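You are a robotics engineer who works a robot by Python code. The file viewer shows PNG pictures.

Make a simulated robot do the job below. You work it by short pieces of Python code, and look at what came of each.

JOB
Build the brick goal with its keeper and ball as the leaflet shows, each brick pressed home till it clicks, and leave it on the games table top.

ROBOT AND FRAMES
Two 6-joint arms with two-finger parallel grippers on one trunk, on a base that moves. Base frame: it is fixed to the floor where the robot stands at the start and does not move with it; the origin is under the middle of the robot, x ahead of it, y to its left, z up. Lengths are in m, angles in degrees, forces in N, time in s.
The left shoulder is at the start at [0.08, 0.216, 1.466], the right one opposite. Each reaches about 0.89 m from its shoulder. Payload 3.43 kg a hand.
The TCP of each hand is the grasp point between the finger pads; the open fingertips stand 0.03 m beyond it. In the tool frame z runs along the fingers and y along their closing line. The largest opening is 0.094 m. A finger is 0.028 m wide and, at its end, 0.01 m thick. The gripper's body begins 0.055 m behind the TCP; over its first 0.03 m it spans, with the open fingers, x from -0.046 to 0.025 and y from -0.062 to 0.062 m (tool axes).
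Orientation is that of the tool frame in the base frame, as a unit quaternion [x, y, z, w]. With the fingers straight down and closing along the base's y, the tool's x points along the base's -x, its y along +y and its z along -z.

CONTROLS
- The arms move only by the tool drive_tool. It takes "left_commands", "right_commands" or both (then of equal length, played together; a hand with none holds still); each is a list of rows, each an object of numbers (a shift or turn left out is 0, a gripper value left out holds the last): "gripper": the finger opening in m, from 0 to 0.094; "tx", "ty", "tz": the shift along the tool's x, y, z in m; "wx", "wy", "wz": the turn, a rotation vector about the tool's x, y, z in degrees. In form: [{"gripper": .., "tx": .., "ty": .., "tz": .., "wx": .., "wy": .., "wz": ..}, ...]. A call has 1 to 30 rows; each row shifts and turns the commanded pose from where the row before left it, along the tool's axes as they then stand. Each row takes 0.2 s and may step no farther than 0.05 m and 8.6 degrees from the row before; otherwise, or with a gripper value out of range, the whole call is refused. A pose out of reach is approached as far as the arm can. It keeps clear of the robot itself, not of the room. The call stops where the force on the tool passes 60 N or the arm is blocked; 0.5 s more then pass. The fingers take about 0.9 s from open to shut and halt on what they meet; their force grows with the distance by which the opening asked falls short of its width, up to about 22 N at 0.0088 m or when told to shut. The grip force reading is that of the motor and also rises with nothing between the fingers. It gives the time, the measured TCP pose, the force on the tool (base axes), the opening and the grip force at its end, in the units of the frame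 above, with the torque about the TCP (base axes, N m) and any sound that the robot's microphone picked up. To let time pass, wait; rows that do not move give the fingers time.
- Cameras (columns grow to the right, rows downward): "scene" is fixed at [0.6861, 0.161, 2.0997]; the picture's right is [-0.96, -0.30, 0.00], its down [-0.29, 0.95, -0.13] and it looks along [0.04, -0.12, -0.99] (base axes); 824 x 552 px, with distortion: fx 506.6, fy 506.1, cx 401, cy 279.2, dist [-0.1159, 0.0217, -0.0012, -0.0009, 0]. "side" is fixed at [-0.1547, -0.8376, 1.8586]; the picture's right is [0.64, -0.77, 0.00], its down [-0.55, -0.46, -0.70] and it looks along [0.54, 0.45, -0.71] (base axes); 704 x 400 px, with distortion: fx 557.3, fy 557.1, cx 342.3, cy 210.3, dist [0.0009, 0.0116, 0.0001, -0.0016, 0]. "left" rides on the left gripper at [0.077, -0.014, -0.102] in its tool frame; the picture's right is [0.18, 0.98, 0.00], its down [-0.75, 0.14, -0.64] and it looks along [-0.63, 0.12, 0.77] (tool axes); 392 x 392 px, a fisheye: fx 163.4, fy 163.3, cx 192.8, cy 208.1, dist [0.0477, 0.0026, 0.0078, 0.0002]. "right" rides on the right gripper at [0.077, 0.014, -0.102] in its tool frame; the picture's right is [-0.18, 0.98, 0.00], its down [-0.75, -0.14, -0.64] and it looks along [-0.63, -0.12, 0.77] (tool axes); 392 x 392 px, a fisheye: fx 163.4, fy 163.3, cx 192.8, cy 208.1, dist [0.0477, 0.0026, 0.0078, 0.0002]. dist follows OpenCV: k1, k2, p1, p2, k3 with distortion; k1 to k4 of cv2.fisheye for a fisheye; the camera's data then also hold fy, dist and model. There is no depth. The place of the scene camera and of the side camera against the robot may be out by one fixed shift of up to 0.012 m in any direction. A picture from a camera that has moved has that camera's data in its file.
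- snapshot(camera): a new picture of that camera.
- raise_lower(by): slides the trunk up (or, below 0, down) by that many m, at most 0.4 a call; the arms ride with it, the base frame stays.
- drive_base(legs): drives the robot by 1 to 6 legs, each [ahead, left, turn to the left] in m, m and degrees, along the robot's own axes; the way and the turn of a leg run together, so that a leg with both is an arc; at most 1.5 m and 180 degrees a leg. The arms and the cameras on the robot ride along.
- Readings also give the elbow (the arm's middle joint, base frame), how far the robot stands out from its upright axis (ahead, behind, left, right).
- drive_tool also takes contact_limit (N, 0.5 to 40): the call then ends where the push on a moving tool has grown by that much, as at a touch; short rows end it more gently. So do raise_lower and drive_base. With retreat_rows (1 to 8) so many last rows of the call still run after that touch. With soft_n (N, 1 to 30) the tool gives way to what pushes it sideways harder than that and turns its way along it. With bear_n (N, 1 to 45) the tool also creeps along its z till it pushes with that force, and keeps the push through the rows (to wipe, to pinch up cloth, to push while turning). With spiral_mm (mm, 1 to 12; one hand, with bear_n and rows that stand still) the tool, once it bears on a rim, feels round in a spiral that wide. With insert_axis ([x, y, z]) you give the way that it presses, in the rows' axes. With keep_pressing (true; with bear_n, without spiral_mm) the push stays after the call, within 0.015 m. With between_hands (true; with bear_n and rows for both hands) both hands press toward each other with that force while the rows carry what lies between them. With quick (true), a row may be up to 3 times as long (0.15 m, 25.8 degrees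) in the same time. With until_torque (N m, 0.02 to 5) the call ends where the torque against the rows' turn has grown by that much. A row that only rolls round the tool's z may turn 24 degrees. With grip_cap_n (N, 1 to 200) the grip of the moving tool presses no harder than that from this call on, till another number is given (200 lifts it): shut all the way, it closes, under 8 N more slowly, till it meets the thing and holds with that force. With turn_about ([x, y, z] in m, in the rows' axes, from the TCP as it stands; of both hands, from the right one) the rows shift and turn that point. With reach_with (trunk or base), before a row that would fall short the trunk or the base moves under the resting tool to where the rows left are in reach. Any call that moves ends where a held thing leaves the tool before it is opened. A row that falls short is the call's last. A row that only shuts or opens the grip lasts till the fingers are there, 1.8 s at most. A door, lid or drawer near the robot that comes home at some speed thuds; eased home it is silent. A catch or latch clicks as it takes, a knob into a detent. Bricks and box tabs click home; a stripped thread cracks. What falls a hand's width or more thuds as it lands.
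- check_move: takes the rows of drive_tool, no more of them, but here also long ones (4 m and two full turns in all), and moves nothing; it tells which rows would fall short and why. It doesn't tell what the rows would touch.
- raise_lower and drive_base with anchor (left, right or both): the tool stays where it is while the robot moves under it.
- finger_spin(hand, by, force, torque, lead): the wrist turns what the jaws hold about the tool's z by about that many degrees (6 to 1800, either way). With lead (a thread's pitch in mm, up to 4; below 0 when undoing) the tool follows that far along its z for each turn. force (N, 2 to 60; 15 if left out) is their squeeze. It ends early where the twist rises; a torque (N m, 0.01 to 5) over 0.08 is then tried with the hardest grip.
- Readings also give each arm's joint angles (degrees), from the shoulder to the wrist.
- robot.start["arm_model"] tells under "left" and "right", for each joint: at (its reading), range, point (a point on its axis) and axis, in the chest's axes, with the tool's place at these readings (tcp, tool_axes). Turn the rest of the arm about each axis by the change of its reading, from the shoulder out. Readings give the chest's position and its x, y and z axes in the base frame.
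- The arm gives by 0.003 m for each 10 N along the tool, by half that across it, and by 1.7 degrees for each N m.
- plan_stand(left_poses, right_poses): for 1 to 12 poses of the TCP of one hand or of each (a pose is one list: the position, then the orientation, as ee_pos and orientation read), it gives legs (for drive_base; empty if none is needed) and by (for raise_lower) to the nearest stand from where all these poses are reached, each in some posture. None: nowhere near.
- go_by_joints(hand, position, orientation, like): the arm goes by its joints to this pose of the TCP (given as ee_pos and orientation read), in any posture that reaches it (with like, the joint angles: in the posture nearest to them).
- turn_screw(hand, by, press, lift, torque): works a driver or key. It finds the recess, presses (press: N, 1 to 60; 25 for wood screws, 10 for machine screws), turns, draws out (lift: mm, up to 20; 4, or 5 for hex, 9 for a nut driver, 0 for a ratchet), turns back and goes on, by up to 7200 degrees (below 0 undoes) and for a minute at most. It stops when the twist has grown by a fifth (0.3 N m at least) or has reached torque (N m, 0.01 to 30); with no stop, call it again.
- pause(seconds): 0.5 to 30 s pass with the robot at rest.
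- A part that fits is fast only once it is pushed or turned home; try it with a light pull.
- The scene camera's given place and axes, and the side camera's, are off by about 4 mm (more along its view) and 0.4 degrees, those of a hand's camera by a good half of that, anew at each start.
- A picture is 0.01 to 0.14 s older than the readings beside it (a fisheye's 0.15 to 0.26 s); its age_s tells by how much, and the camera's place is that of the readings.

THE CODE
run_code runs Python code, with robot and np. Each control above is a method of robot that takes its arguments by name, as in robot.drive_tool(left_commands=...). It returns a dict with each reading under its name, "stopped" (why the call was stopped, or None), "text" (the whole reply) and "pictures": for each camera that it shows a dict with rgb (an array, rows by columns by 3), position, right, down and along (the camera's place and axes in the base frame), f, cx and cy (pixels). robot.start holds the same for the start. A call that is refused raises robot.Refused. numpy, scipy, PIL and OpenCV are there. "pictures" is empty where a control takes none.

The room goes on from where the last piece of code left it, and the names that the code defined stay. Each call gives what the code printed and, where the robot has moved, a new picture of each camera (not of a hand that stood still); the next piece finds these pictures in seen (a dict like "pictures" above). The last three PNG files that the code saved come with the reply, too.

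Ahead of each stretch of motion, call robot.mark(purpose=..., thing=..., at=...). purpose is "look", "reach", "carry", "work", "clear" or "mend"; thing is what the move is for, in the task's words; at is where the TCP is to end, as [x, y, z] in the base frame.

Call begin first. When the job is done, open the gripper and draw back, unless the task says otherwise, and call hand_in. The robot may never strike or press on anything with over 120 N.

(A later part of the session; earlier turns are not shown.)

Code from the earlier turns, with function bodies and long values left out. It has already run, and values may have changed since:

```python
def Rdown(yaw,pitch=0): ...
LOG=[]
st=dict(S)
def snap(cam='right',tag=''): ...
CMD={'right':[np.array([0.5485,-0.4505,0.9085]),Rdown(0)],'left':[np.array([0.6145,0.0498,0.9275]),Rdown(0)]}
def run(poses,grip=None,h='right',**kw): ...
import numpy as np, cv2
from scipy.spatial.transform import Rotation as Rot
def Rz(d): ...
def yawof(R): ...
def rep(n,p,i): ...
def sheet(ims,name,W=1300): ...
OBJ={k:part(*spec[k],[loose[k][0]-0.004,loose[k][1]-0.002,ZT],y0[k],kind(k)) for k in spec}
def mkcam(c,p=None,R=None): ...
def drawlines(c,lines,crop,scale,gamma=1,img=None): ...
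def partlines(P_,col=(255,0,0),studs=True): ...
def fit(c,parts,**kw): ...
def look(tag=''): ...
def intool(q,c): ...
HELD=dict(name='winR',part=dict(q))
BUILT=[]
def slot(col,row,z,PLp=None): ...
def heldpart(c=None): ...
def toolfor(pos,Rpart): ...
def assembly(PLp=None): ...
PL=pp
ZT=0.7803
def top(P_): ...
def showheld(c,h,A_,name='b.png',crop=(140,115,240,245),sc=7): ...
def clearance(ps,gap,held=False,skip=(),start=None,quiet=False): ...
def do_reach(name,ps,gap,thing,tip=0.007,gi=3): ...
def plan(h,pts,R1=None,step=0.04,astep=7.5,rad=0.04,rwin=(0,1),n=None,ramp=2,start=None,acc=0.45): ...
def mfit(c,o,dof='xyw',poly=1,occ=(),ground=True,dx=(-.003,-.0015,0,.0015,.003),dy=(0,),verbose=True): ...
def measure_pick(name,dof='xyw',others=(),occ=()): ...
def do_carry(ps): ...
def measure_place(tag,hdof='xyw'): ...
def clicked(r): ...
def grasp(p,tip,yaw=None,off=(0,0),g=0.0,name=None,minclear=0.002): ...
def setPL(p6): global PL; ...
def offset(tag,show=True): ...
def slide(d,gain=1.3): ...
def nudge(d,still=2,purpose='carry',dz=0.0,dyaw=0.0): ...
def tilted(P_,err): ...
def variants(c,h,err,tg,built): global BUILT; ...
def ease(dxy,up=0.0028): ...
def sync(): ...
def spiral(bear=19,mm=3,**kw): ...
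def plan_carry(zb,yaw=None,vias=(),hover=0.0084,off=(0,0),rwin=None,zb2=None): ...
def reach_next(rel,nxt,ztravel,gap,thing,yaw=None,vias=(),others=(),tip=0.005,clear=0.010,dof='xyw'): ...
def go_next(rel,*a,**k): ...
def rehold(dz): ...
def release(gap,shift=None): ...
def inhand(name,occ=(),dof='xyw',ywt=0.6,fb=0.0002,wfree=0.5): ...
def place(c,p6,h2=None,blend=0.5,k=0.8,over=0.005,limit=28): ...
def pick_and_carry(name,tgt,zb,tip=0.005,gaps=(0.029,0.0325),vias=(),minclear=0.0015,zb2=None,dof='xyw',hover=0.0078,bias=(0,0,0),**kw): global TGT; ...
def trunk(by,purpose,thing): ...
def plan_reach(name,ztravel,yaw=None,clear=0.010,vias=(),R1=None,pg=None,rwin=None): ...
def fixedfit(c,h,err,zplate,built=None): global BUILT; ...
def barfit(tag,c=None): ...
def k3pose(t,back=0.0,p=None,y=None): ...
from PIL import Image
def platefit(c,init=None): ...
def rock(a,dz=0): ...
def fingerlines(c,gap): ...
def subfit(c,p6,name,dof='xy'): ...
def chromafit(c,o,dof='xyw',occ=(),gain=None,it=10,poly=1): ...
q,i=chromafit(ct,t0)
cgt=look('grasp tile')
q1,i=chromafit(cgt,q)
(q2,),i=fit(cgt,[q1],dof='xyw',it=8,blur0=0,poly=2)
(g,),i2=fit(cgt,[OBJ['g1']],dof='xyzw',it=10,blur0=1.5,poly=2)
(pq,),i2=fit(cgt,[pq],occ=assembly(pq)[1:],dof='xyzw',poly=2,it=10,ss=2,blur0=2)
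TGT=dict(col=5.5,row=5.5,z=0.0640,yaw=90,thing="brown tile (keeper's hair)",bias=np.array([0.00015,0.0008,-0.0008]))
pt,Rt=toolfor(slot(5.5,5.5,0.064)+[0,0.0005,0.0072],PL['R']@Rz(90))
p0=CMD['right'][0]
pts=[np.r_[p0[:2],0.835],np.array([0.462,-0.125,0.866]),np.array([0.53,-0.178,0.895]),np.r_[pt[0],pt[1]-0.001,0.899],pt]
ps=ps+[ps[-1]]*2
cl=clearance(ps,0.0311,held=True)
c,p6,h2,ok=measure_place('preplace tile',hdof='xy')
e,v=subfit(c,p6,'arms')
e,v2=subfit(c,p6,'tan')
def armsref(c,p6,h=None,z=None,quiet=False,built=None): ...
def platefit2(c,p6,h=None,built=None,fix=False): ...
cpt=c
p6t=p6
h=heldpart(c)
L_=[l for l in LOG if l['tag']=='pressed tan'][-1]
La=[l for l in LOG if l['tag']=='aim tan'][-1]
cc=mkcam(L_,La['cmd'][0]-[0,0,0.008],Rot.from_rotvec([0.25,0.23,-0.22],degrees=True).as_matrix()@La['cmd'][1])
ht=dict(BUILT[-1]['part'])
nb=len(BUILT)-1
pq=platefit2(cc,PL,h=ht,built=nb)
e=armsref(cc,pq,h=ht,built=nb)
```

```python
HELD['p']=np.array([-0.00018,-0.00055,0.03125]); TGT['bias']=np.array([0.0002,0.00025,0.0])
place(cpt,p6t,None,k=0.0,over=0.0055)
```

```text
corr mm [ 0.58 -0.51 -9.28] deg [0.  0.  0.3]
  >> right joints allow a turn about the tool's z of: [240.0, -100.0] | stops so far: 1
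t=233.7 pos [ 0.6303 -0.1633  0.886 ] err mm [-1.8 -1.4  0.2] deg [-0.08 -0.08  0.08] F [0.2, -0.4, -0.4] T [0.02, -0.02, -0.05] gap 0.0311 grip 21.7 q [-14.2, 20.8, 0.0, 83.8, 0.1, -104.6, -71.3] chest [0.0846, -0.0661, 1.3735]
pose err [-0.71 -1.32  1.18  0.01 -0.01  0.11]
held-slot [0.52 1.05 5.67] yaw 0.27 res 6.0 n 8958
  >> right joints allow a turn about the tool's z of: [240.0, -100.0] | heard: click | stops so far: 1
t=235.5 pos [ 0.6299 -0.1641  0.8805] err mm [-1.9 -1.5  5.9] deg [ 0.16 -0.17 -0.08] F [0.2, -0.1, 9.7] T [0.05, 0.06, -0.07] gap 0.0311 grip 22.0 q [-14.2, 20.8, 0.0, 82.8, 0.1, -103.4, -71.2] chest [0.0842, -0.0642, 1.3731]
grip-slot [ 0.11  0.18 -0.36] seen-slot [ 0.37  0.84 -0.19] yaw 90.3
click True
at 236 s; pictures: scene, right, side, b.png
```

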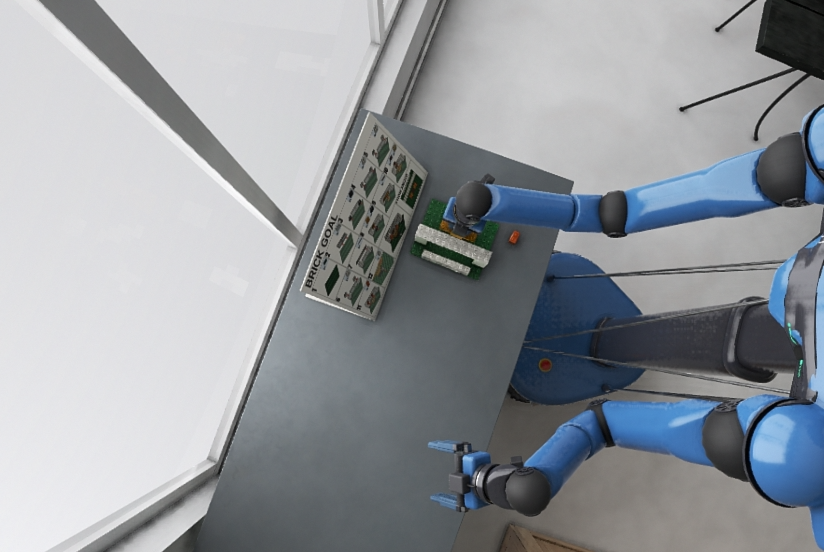

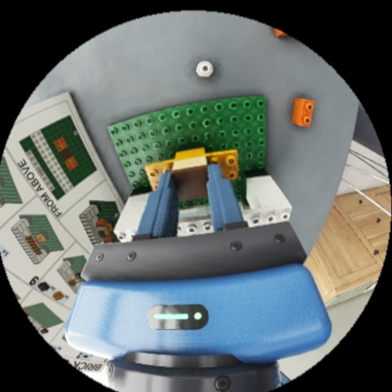

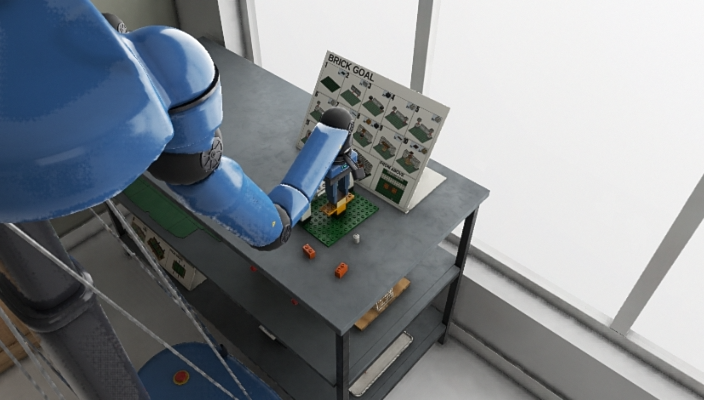

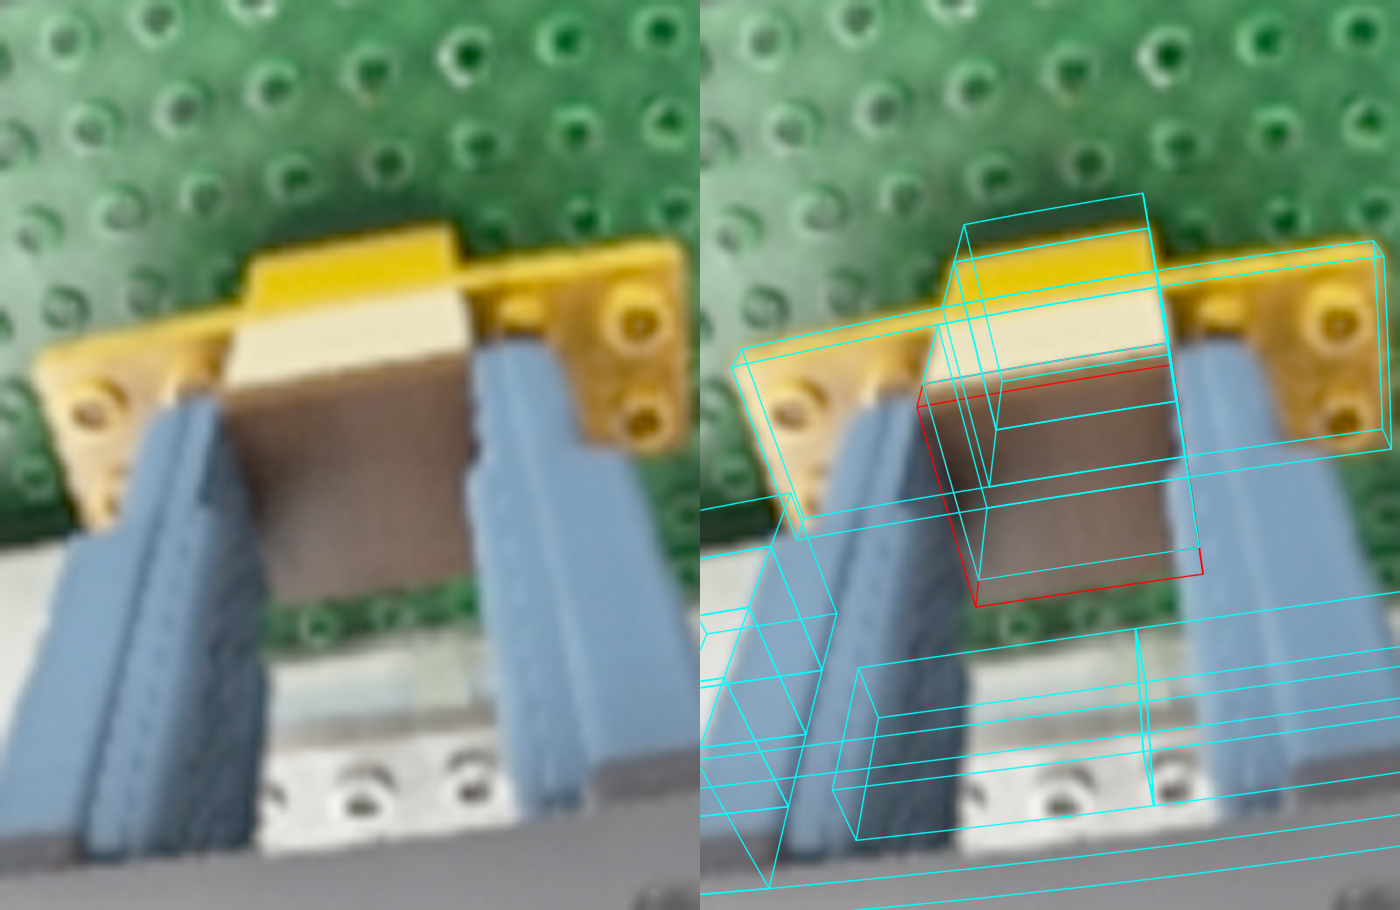

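```python
release(0.042)
print({k:OBJ['g1'][k] for k in('nx','ny','h','kind')},yawof(OBJ['g1']['R']))
p0,R0=CMD['right']; o=OBJ['g1']; o['p'][2]=ZT
pg=np.r_[o['p'][:2],ZT+top(o)+0.008+0.03]
pts=[np.r_[p0[0],p0[1]-0.001,0.899],np.array([0.545,-0.185,0.895]),pg+[0.004,0.001,0.014],pg]
ps=plan('right',pts,Rdown(yawof(o['R'])),rad=0.015,step=0.034,acc=0.38,rwin=(0.2,0.9)); ps=ps+[ps[-1]]; print(len(ps))
clearance(ps[:1],0.042); cl=clearance(ps[1:],0.042,start=ps[0]); assert cl>0.003
do_reach('g1',ps,0.032,"red 1x2 brick (keeper's glove)",tip=0.005,gi=4)
c,p,ok=measure_pick('g1'); print(ok)
A_=assembly(); (pq,),i=fit(c,A_[:1],occ=A_[1:],dof='xyzw',poly=2,it=10,ss=2,blur0=2); rep('plate',pq,i)
```

```text
>> right joints allow a turn about the tool's z of: [240.0, -100.0] | stops so far: 1
t=236.5 pos [ 0.6296 -0.163   0.8819] err mm [-2.2 -0.4  2.1] deg [-0.07  0.25 -0.08] F [-0.1, 0.4, -0.2] T [-0.02, -0.03, -0.03] gap 0.042 grip 0.1 q [-14.3, 20.8, 0.0, 82.9, 0.1, -103.9, -71.2] chest [0.0849, -0.0653, 1.3734]
{'nx': 2, 'ny': 1, 'h': 0.0192, 'kind': 'brick'} 78.25437151324068
10
clear mm: [('b_tile', 4.3), ('b_tan', 4.3), ('b_arms', 17.2), ('b_bar', 18.7), ('b_org', 24.0), ('b_w5', 35.8)]
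clear mm: [('b_tile', 7.8), ('b_tan', 9.6), ('g1', 15.3), ('b_bar', 19.6), ('b_arms', 26.0), ('plate', 27.6)]
  >> right joints allow a turn about the tool's z of: [230.0, -110.0] | stops so far: 1
t=238.8 pos [ 0.4846 -0.1951  0.8439] err mm [-1.4 -1.3  2. ] deg [-0.09 -0.07 -0.02] F [0.0, -0.4, -0.8] T [0.02, -0.01, 0.0] gap 0.0319 grip 0.2 q [-15.3, -3.6, 0.0, 107.5, 0.0, -103.9, -63.0] chest [0.0849, -0.0652, 1.3735]
pose err [-1.23 -0.62  2.4  -0.02 -0.01 -0.02]
g1 p [ 484.3  -196.13  780.3 ] yaw 76.67 tilt [0. 0.] res 3.69 sd [0.13 0.15 0.55] last 0.07
   free z p [ 484.42 -196.05  779.77] yaw 76.77 tilt [0. 0.] res 3.62 sd [0.32 0.73 0.53 1.57] last 0.02
shift mm 2.9
True
plate p [ 634.   -146.96  777.96] yaw -4.98 tilt [0. 0.] res 6.46 sd [0.21 0.12 0.23 0.07] last 0.01
at 239 s; pictures: scene, right, side, a.png
```

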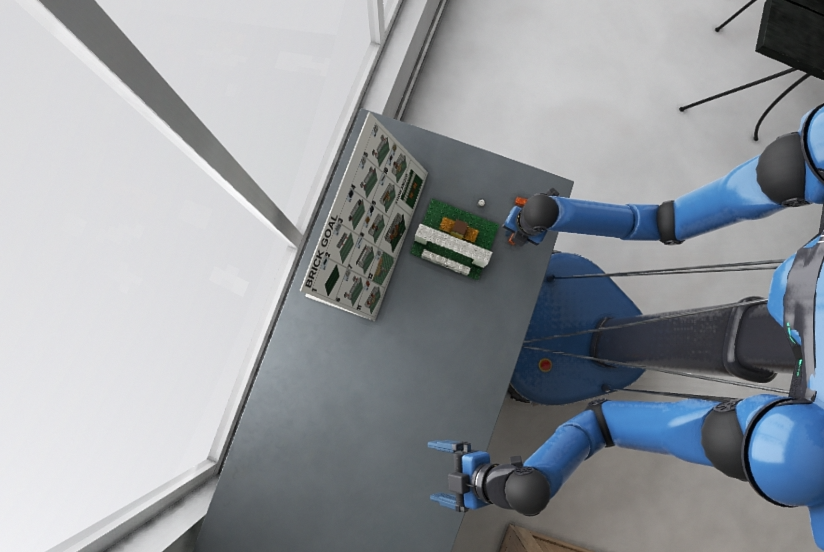

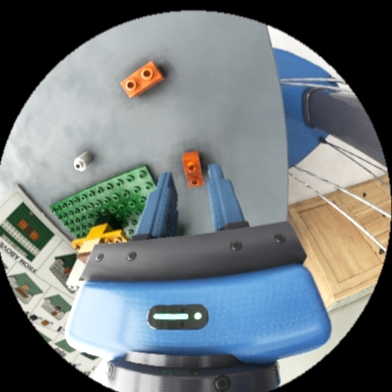

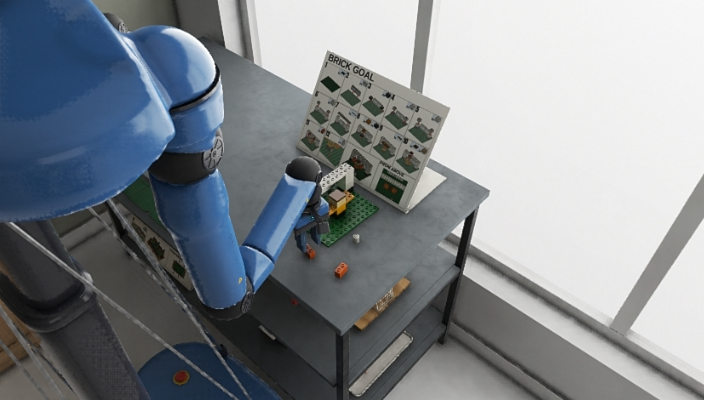

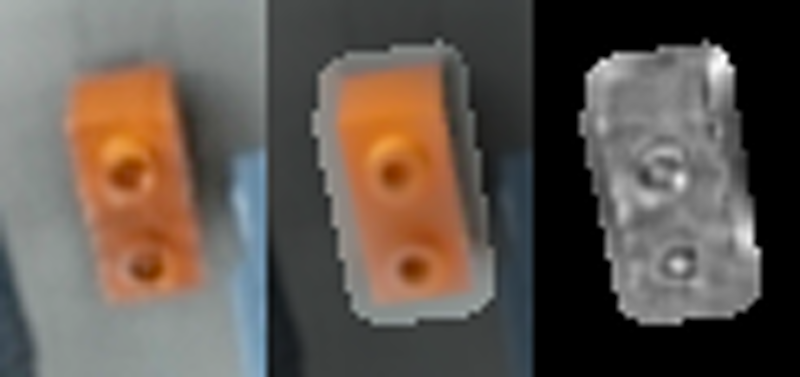

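```python
t=dict(p); t['p']=np.r_[p['p'][:2]+[0.0003,0.001],0.778]; t['R']=Rz(77.9)
(t,),i=fit(c,[t],dof='xy',it=8,blur0=0.5,poly=2); rep('g1',t,i); OBJ['g1']=t
r=grasp(t,0.0063,off=(0,0.0005))
cg1=look('grasp g1')
A_=assembly(pq); (pq2,),i=fit(cg1,[pq],occ=A_[1:],dof='xyzw',poly=2,it=10,ss=2,blur0=2); rep('plate',pq2,i)
(g2q,),i=fit(cg1,[dict(OBJ['g2'],p=np.r_[OBJ['g2']['p'][:2],0.778])],dof='xyzw',it=12,blur0=2,poly=2); rep('g2 free',g2q,i)
q,i=mfit(cg1,t,'xyw',poly=1,dx=(-.002,0,.002))
(q,),i=fit(cg1,[q],dof='xyw',it=6,blur0=0,poly=2); rep('g1 held',q,i); print('in tool',(intool(q,cg1)[0]*1000).round(2))
sheet([i['vis']],'a.png',800)
Image.fromarray(np.hstack([drawlines(cg1,[],(163,152,220,215),12,.7),drawlines(cg1,partlines(q),(163,152,220,215),12,.7)])).save('b.png')
```

```text
g1 p [ 484.7 -195.2  778. ] yaw 77.9 tilt [0. 0.] res 3.64 sd [0.13 0.15] last 0.0
clear mm: [('g1', 7.5), ('plate', 21.5), ('b_bar', 36.9), ('b_w5', 37.1), ('b_w3', 43.5), ('b_arms', 46.5)]
  >> right joints allow a turn about the tool's z of: [230.0, -110.0] | stops so far: 1
t=240.6 pos [ 0.4841 -0.1955  0.8152] err mm [-0.1 -0.4  0.9] deg [-0.07  0.09 -0.08] F [-0.4, -0.1, 0.2] T [0.01, 0.01, 0.03] gap 0.0146 grip 22.1 q [-15.2, -4.1, 0.0, 102.9, 0.0, -98.8, -62.6] chest [0.0849, -0.0653, 1.3735]
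pose err [-0.45 -0.13  0.95 -0.03  0.03 -0.06]
plate p [ 632.36 -146.92  779.41] yaw -4.75 tilt [0. 0.] res 6.0 sd [0.15 0.09 0.14 0.05] last 0.0
g2 free p [ 489.58 -294.81  778.6 ] yaw 5.69 tilt [0. 0.] res 3.94 sd [0.09 0.07 0.29 0.16] last 0.02
[(4.32, [485.5, -194.9], np.float64(75.9)), (4.34, [485.5, -194.9], np.float64(75.8)), (4.48, [485.6, -195.0], np.float64(75.5))]
g1 held p [ 484.71 -194.98  778.  ] yaw 78.61 tilt [0. 0.] res 2.11 sd [0.14 0.08 0.59] last 0.03
in tool [-0.22 -0.47 36.3 ]
at 241 s; pictures: scene, right, side, a.png, b.png
```

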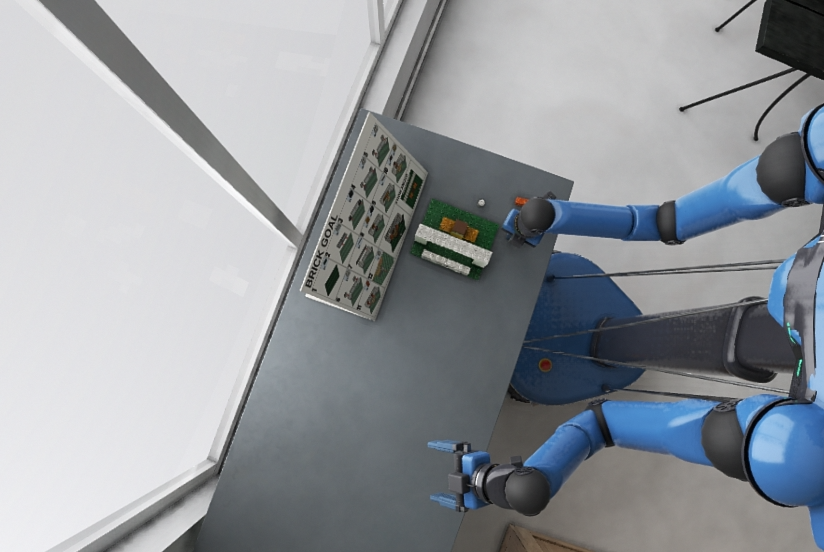

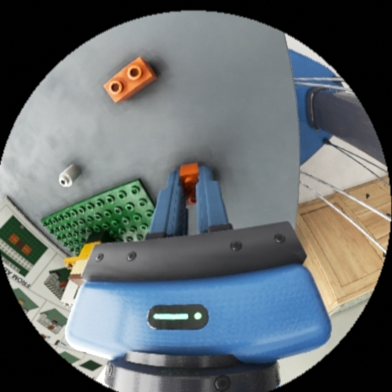

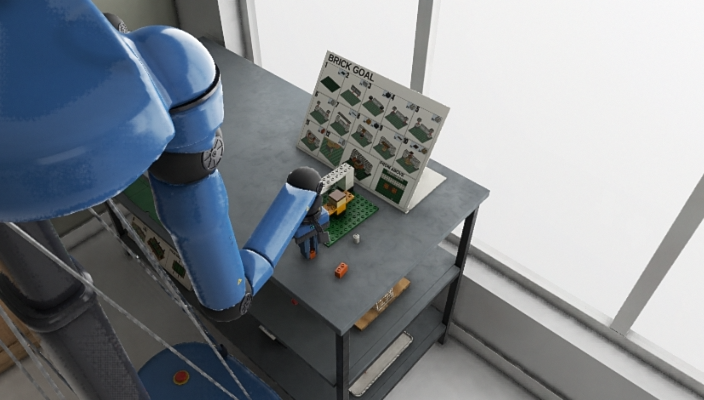

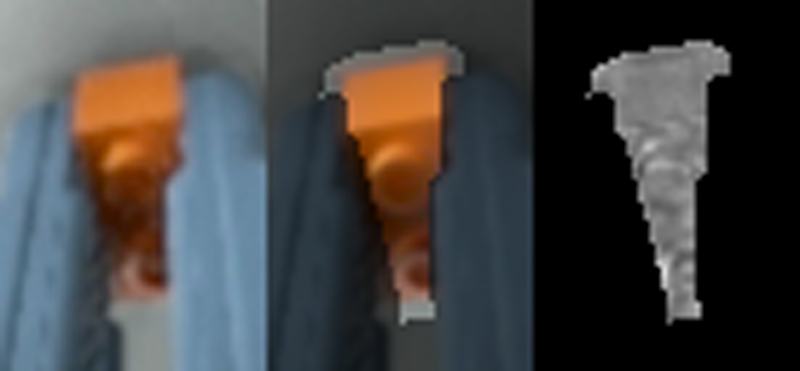

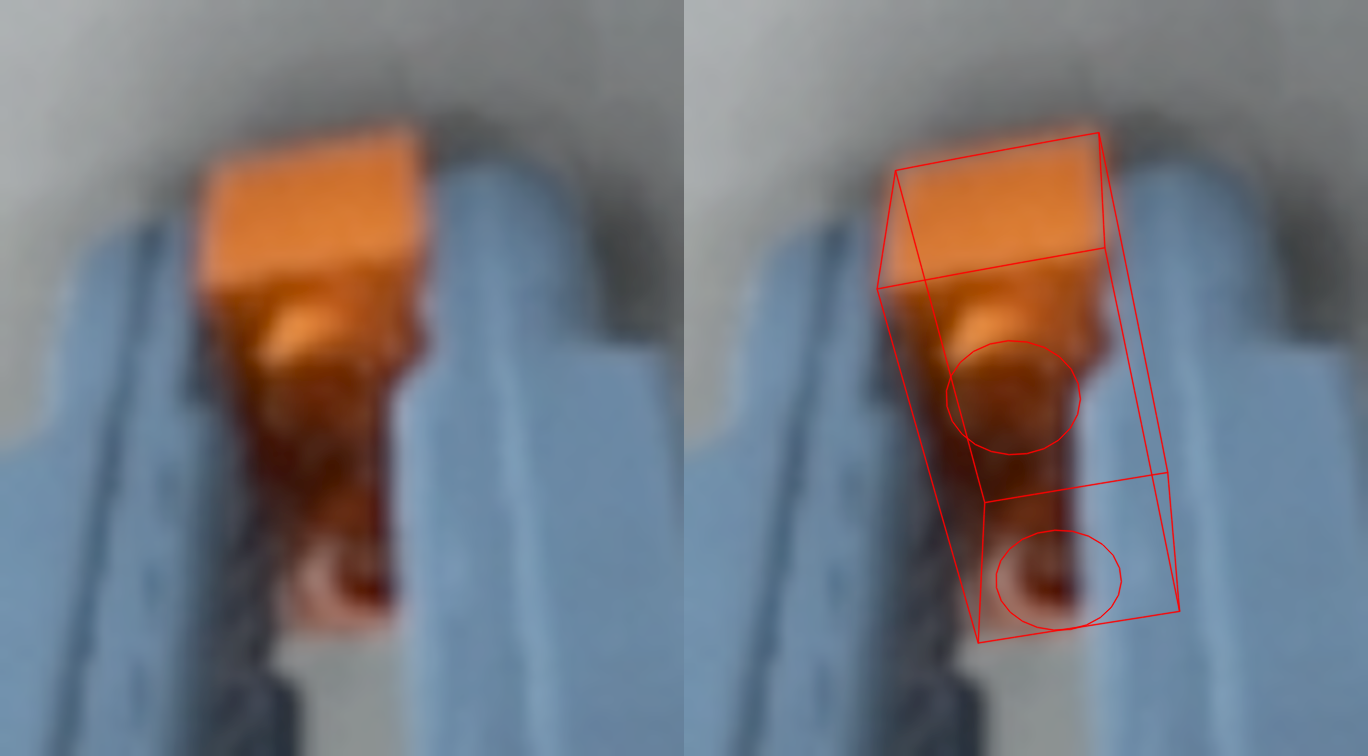

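```python
HELD.clear(); HELD.update(name='g1',part=dict(q)); HELD['p']=np.array([0.0004,-0.00055,0.0351]); HELD['R']=cg1['R'].T@Rz(77.9)
TGT=dict(col=3,row=5.5,z=0.0448,yaw=90,thing="red 1x2 brick (keeper's glove)",bias=np.array([0.0001,0.0002,0.0])); PL['p'][2]=0.7790
pt,Rt=toolfor(slot(3,5.5,0.0448)+[-0.0005,0.0,0.0072],PL['R']@Rz(90)); p0=CMD['right'][0]; print(pt)
pts=[np.r_[p0[:2],0.84],np.array([0.53,-0.185,0.880]),np.r_[pt[0]-0.001,pt[1]-0.001,0.880],pt]
ps=plan('right',pts,Rt,rad=0.02,step=0.034,acc=0.25,rwin=(0.15,0.7)); ps=ps+[ps[-1]]*2; print(len(ps))
cl=clearance(ps,0.0146,held=True); assert cl>0.0025
do_carry(ps)
c,p6,h2,ok=measure_place('preplace g1',hdof='xy'); print(ok)
h=heldpart(c); e=armsref(c,p6); print('held-slot via arms',((h['p']-slot(3,5.5,.0448,p6)-e)*1000).round(2)); e,v=subfit(c,p6,'arms')
```

```text
[ 0.5915 -0.1582  0.8725]
11
clear mm: [('b_arms', 2.8), ('b_tan', 7.8), ('b_tile', 7.8), ('b_org', 16.3), ('b_bar', 17.1), ('b_w5', 18.1)]
  >> right joints allow a turn about the tool's z of: [240.0, -100.0] | stops so far: 1
t=243.0 pos [ 0.5894 -0.1584  0.8735] err mm [-2.1 -0.2  1. ] deg [ 0.01  0.16 -0.21] F [0.0, 0.2, 0.3] T [-0.01, 0.02, 0.02] gap 0.0146 grip 21.9 q [-16.2, 14.4, 0.0, 90.8, 0.0, -105.4, -68.8] chest [0.085, -0.0652, 1.3735]
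pose err [-1.35 -0.16  1.7  -0.02  0.2  -0.2 ]
plate6 p [ 634.59 -146.34  777.  ] yaw -4.48 tilt [1.43 0.16] res 6.96 sd [0.1  0.08 0.35 0.24 0.19 0.05] last 0.33
slot moved [ 2.2  -0.34 -0.95] held-slot [-2.7   0.34  8.15] n 8959
held seen-pred [-0.28 -0.09  0.  ] yaw 0.0 res 3.7
False
arms-model [-2.38 -1.61  4.12] res 7.0 sd [0.36 0.25 0.53]
held-slot via arms [-0.32  1.95  4.03]
arms seen-model [0.55 0.08 0.  ] res 8.2 n 813
arms seen-model [ 0.28 -0.01  0.  ] res 7.5 n 818
at 243 s; pictures: scene, right, side, c.png, b.png
```

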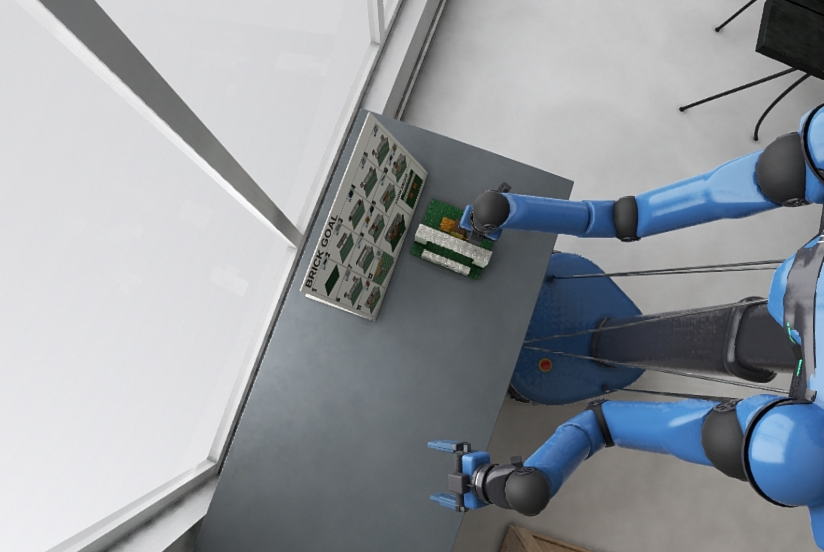

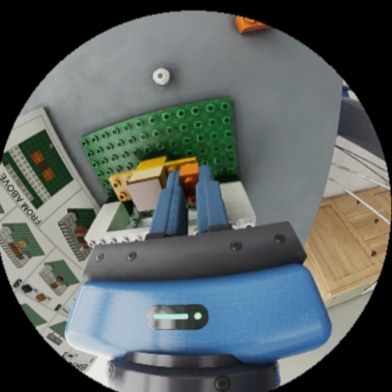

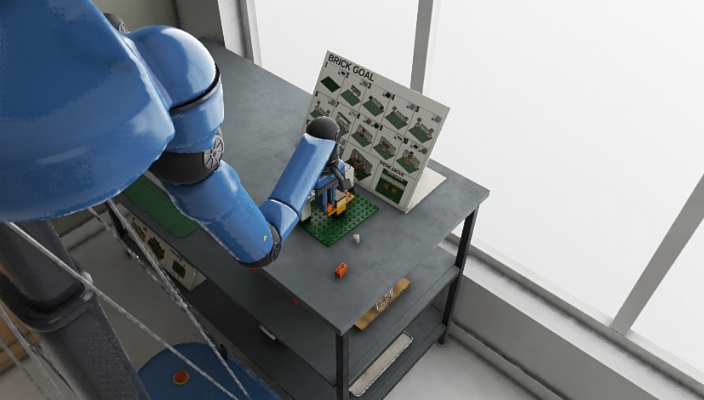

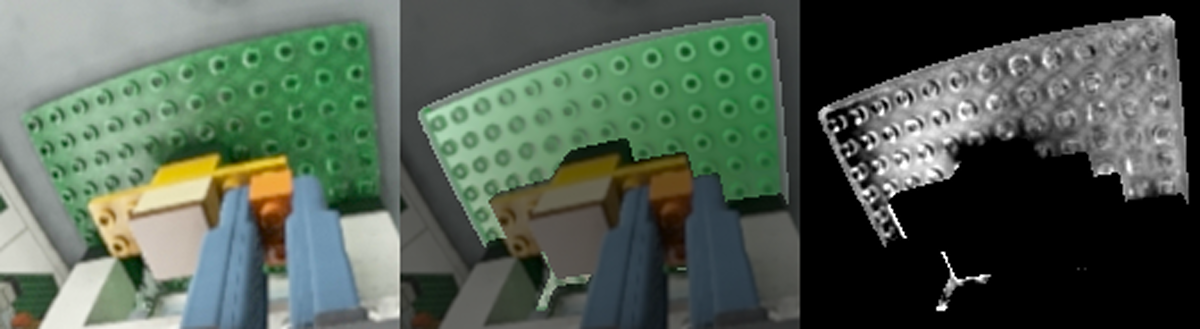

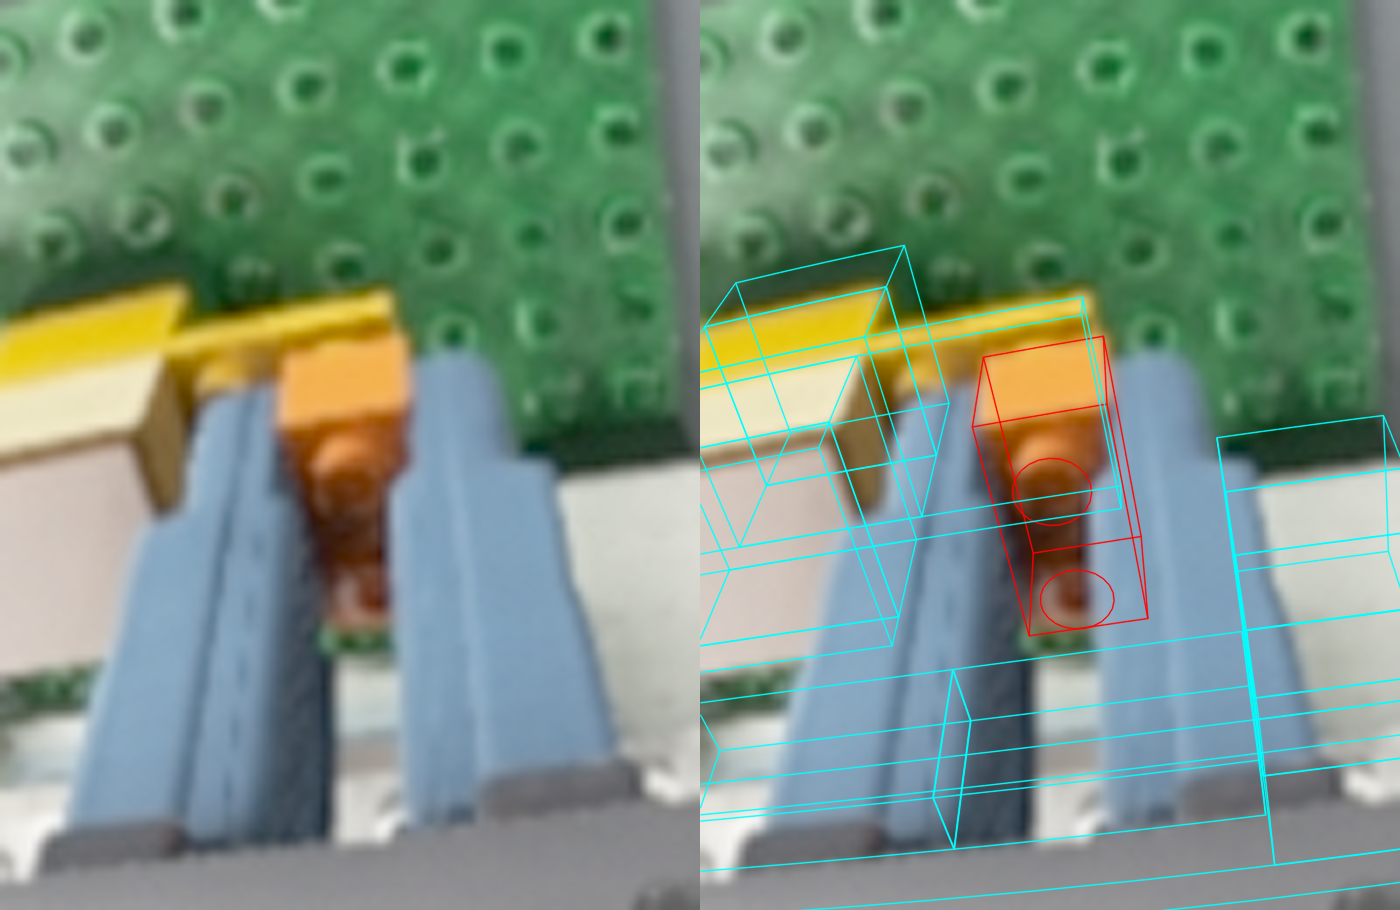

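```python
cp1=c
t=dict(PL); t['p']=np.array([0.6337,-0.1462,0.7788])
pq=platefit2(cp1,t); print(pq['p'],yawof(pq['R']),'held-slot',((h['p']-slot(3,5.5,.0448,pq))*1000).round(2))
L=partlines(pq,(255,0,0))
for P_ in assembly(pq)[-3:]: L+=partlines(P_,(0,255,255),studs=P_['nx']==6)
Image.fromarray(drawlines(cp1,L,(70,88,250,220),9,.6)).save('a.png')
```

```text
[ 0.635  -0.1465  0.7785] -4.6949734397225065 held-slot [-1.76  0.46  7.7 ]
at 243 s; pictures: a.png
```

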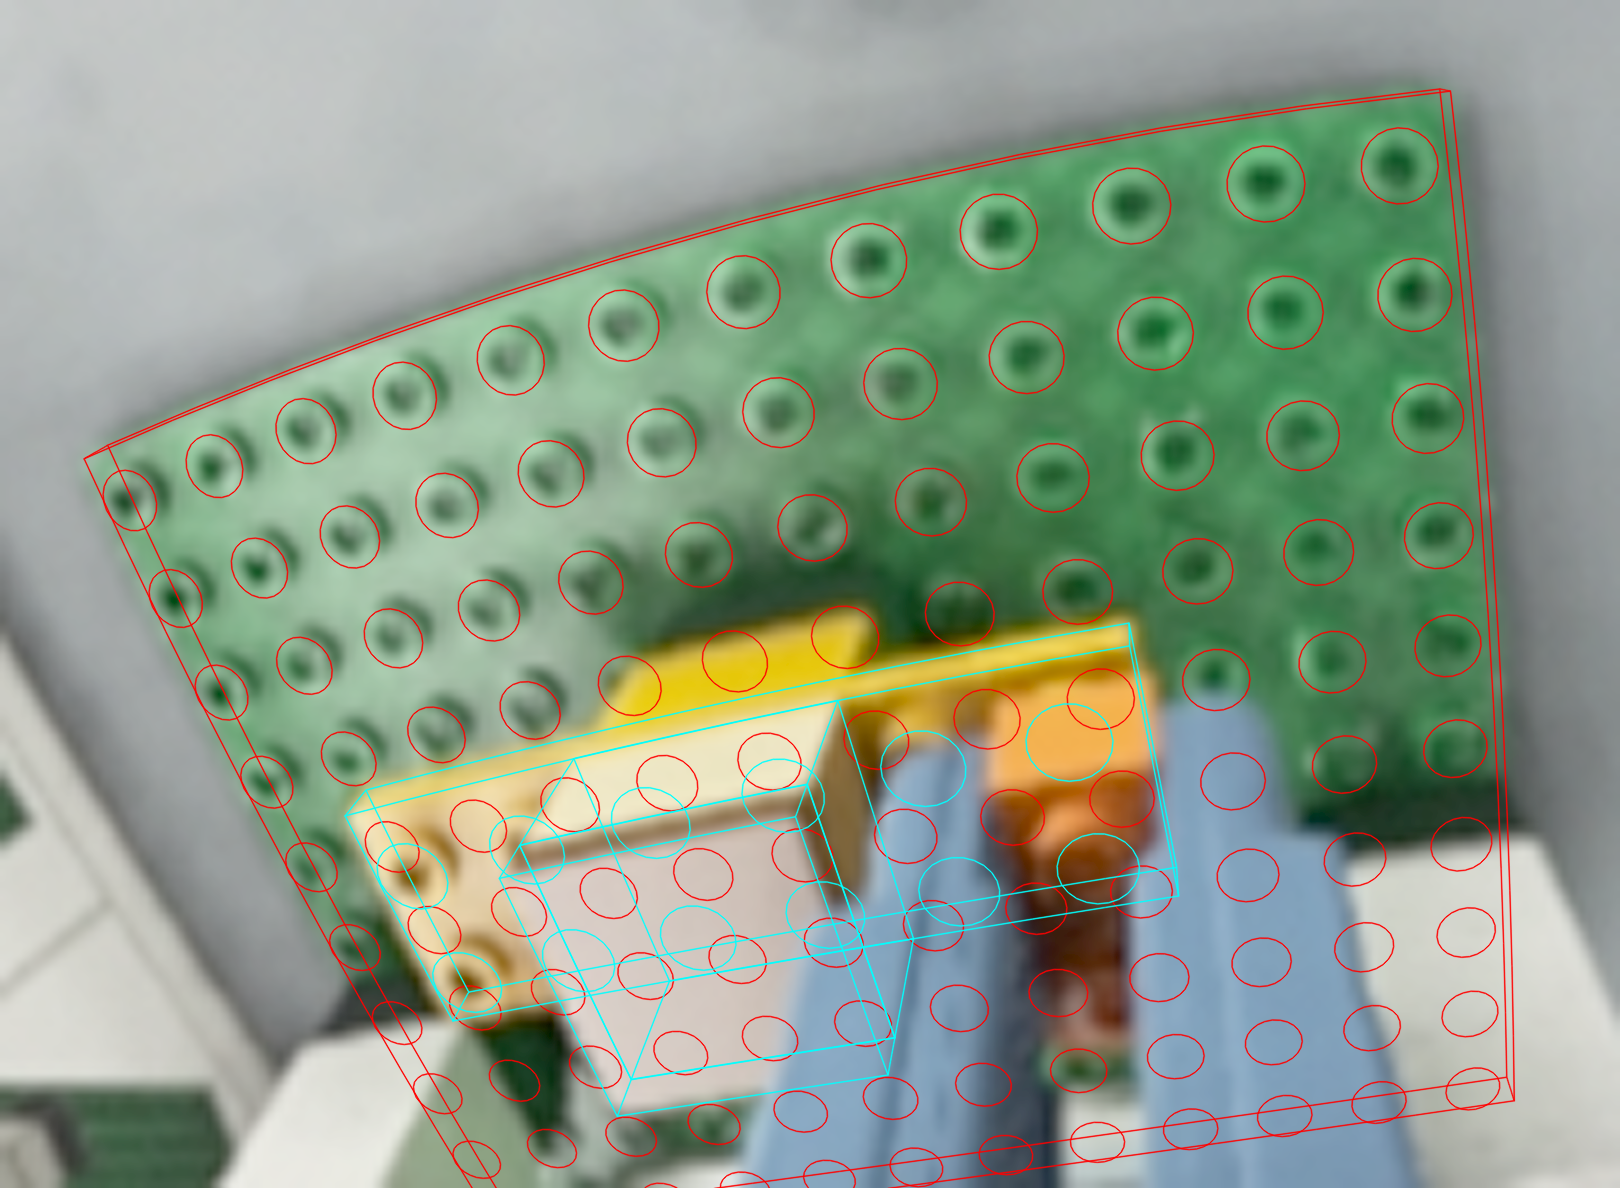

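```python
def offs2(tag,c=None,show=True,crop=(140,115,240,245)):
    global PLf
    if c is None: c=look(tag)
    h=heldpart(c); t=dict(PLf); pq=platefit2(c,t); PLf=pq
    d=h['p']-slot(TGT['col'],TGT['row'],TGT['z'],pq); print('held-slot',(d*1000).round(2),'yaw',round(yawof(h['R'])-yawof(pq['R'])-TGT['yaw'],2),'plate',(pq['p']*1000).round(2))
    if show: showheld(c,h,assembly(pq)[1:],crop=crop)
    return c,pq,d
PLf=pq; setPL(pq); TGT['bias']=np.array([-0.0001,0.0002,0])
pt,Rt=toolfor(slot(3,5.5,0.0448)+TGT['bias'],PL['R']@Rz(90)); p0=CMD['right'][0]; TGT['seat']=pt
print('corr',((pt-p0)*1000).round(2))
robot.mark(purpose='carry',thing=TGT['thing']+' onto its studs',at=pt.tolist())
run([(pt+[0,0,0.0068],Rt),(pt+[0,0,0.0065],Rt),(pt+[0,0,0.0062],Rt)])
c,pq,d=offs2('aim g1')
```

```text
corr [ 1.66 -0.26 -7.7 ]
  >> right joints allow a turn about the tool's z of: [240.0, -100.0] | stops so far: 1
t=243.9 pos [ 0.5911 -0.1584  0.8721] err mm [-2.1  0.1  1.1] deg [ 0.01  0.16 -0.25] F [0.0, 0.0, 1.7] T [-0.02, -0.02, -0.02] gap 0.0146 grip 22.0 q [-16.1, 14.7, 0.0, 90.1, 0.0, -104.9, -68.9] chest [0.085, -0.0652, 1.3735]
pose err [-1.58 -0.08  1.7  -0.07  0.16 -0.25]
held-slot [0.72 0.44 5.62] yaw -0.03 plate [ 634.18 -146.7   779.08]
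at 244 s; pictures: scene, side, b.png
```

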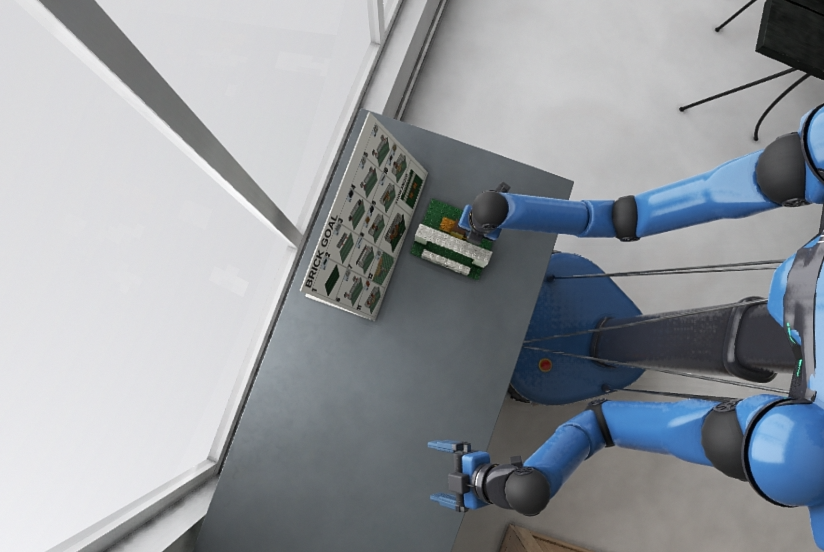

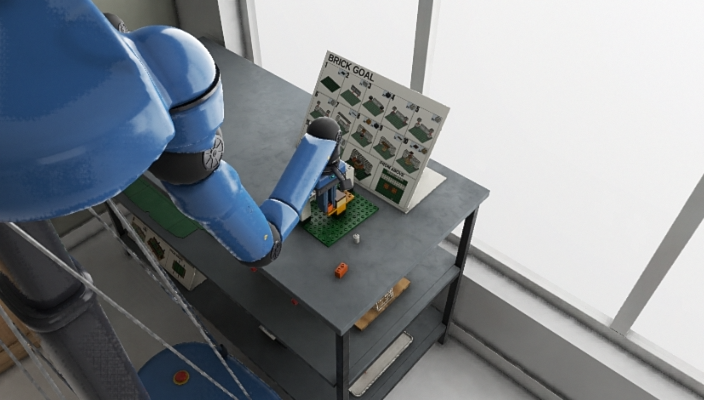

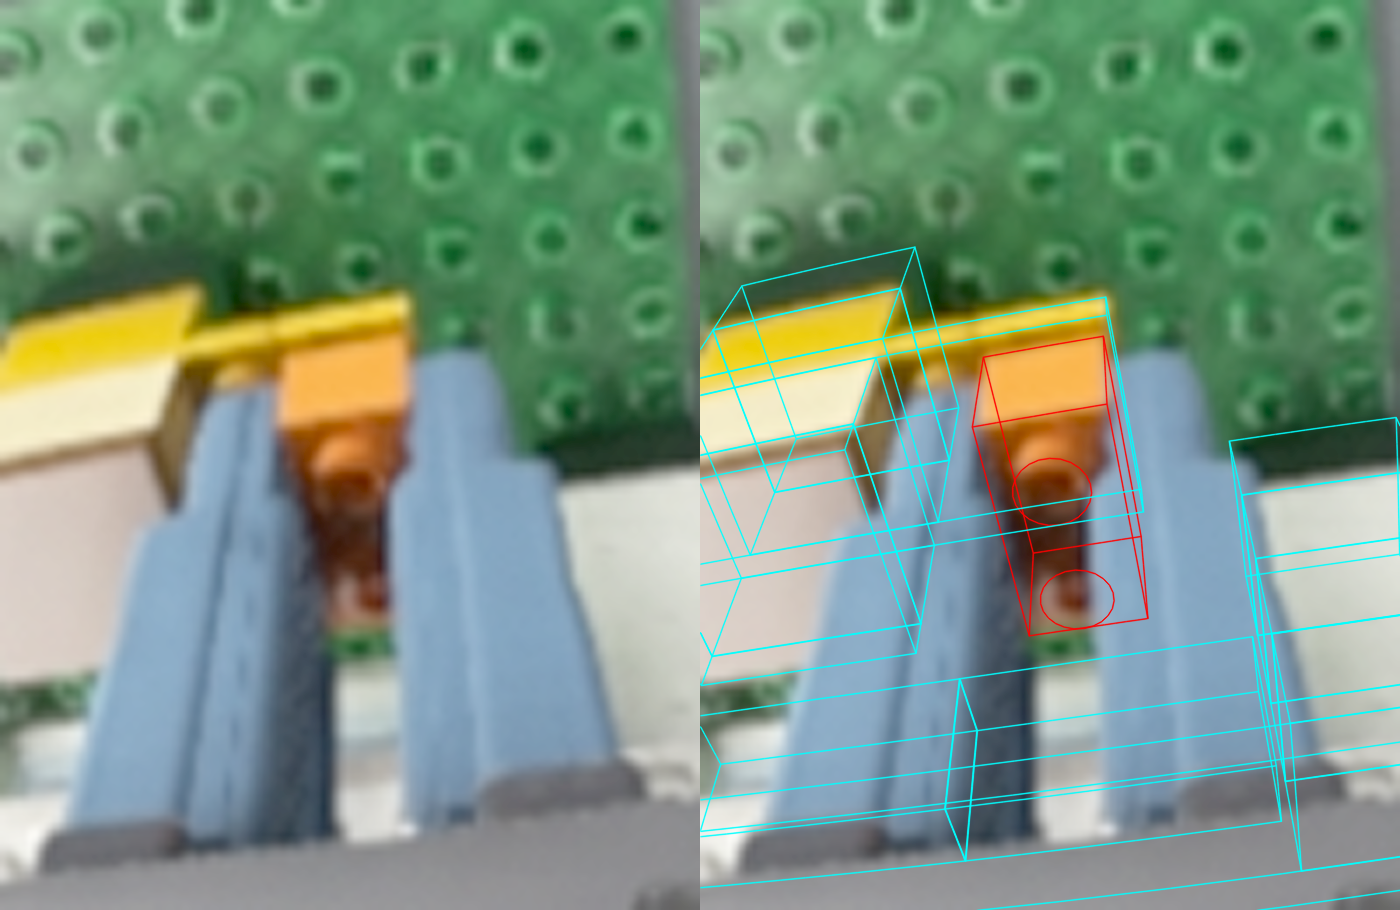

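```python
p0,R0=CMD['right']; pt=np.r_[p0[0]-0.0006,p0[1]-0.0002,p0[2]-0.0057]; TGT['seat']=pt
robot.mark(purpose='work',thing='press the '+TGT['thing']+' home',at=pt.tolist())
r=run([(pt+[0,0,z],R0) for z in(0.0058,0.0052,0.004,0.0025,0.001,-0.0005,-0.0005)],contact_limit=14); TGT['click']=clicked(r); print('click',TGT['click'],st['right_mean force'])
def loaded(tag,crop=(140,115,240,245)):
    L_=snap('right',tag); p,R=CMD['right']; F=np.array(st['right_contact_force'])
    c=mkcam(L_,p+[0,0,max(F[2],0)/2300],R); return offs2(tag,c,crop=crop)
c,pq,d=loaded('pressed g1')
```

```text
>> right joints allow a turn about the tool's z of: [240.0, -100.0] | stops so far: 1
t=245.5 pos [ 0.5907 -0.1591  0.8679] err mm [-1.9 -0.4  3.1] deg [ 0.    0.   -0.09] F [-3.0, 0.2, 4.6] T [0.01, 0.07, -0.01] gap 0.0146 grip 21.8 q [-16.1, 14.5, 0.0, 89.5, 0.0, -104.1, -69.4] chest [0.0853, -0.0654, 1.3736]
click False [0.04, -0.11, -0.64]
held-slot [-0.23 -0.09  2.21] yaw 0.43 plate [ 634.62 -146.69  778.29]
at 246 s; pictures: scene, right, side, b.png
```

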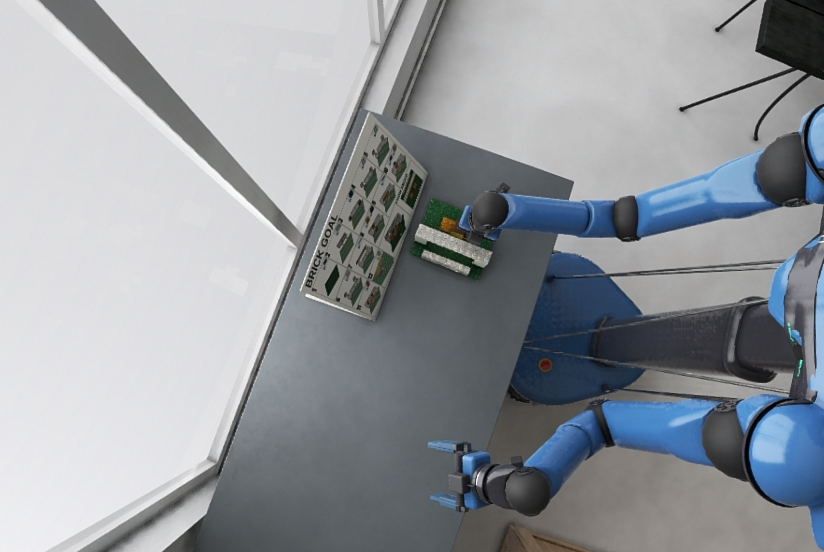

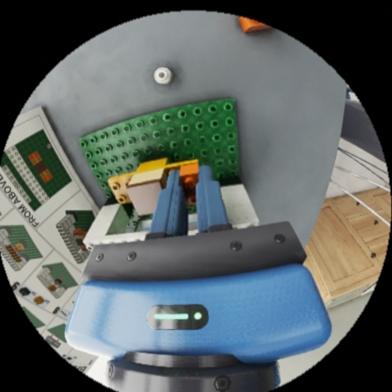

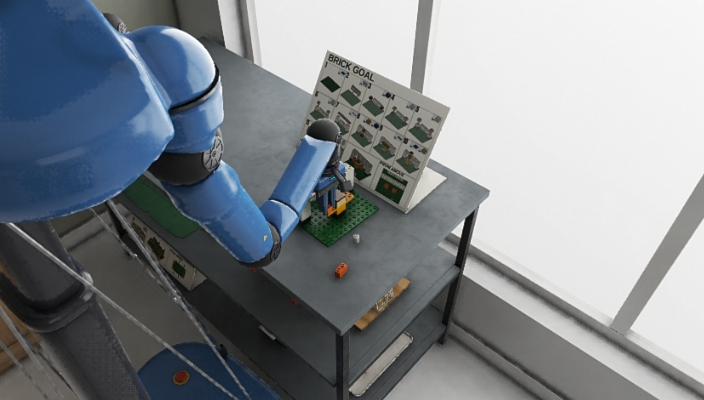

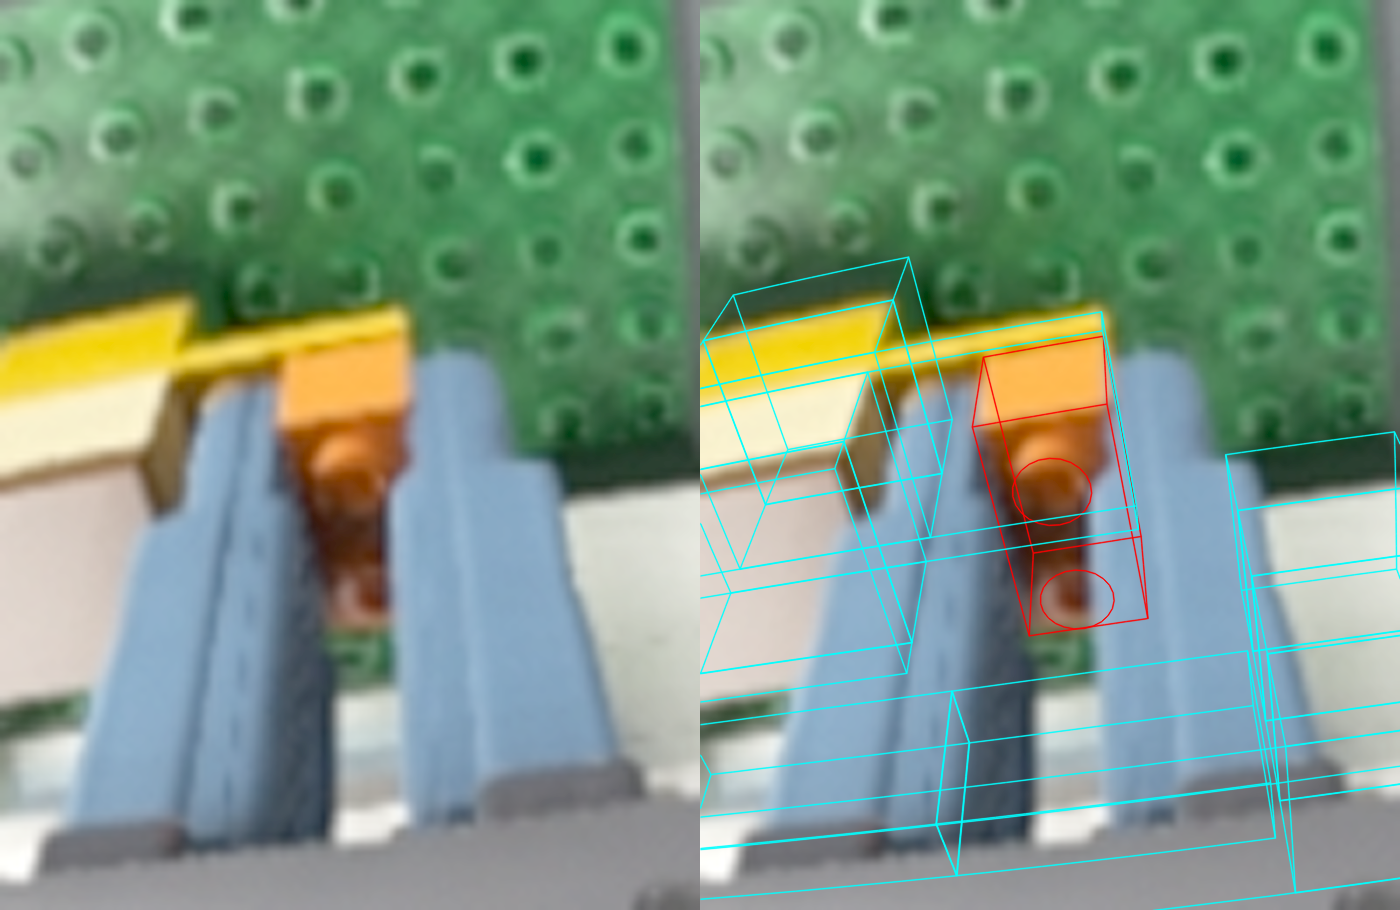

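```python
p0,R0=CMD['right']
robot.mark(purpose='work',thing='press the '+TGT['thing']+' home',at=TGT['seat'].tolist())
r=run([(p0-[0,0,z],R0) for z in(0.0013,0.0026,0.0026)],contact_limit=10); TGT['click']=clicked(r); print('click',TGT['click'])
c,pq,d=loaded('pressed g1')
```

```text
>> right joints allow a turn about the tool's z of: [240.0, -100.0] | heard: click | stops so far: 1
t=246.3 pos [ 0.5904 -0.1592  0.8666] err mm [-2.2 -0.5  4.4] deg [ 0.08 -0.08 -0.09] F [-1.6, -0.7, 7.2] T [0.02, 0.03, -0.02] gap 0.0146 grip 21.7 q [-16.1, 14.5, 0.0, 89.3, 0.0, -103.8, -69.4] chest [0.0848, -0.0654, 1.3736]
click True
held-slot [-0.2  -0.1   0.23] yaw 0.41 plate [ 634.59 -146.67  778.8 ]
at 246 s; pictures: scene, side, b.png
```

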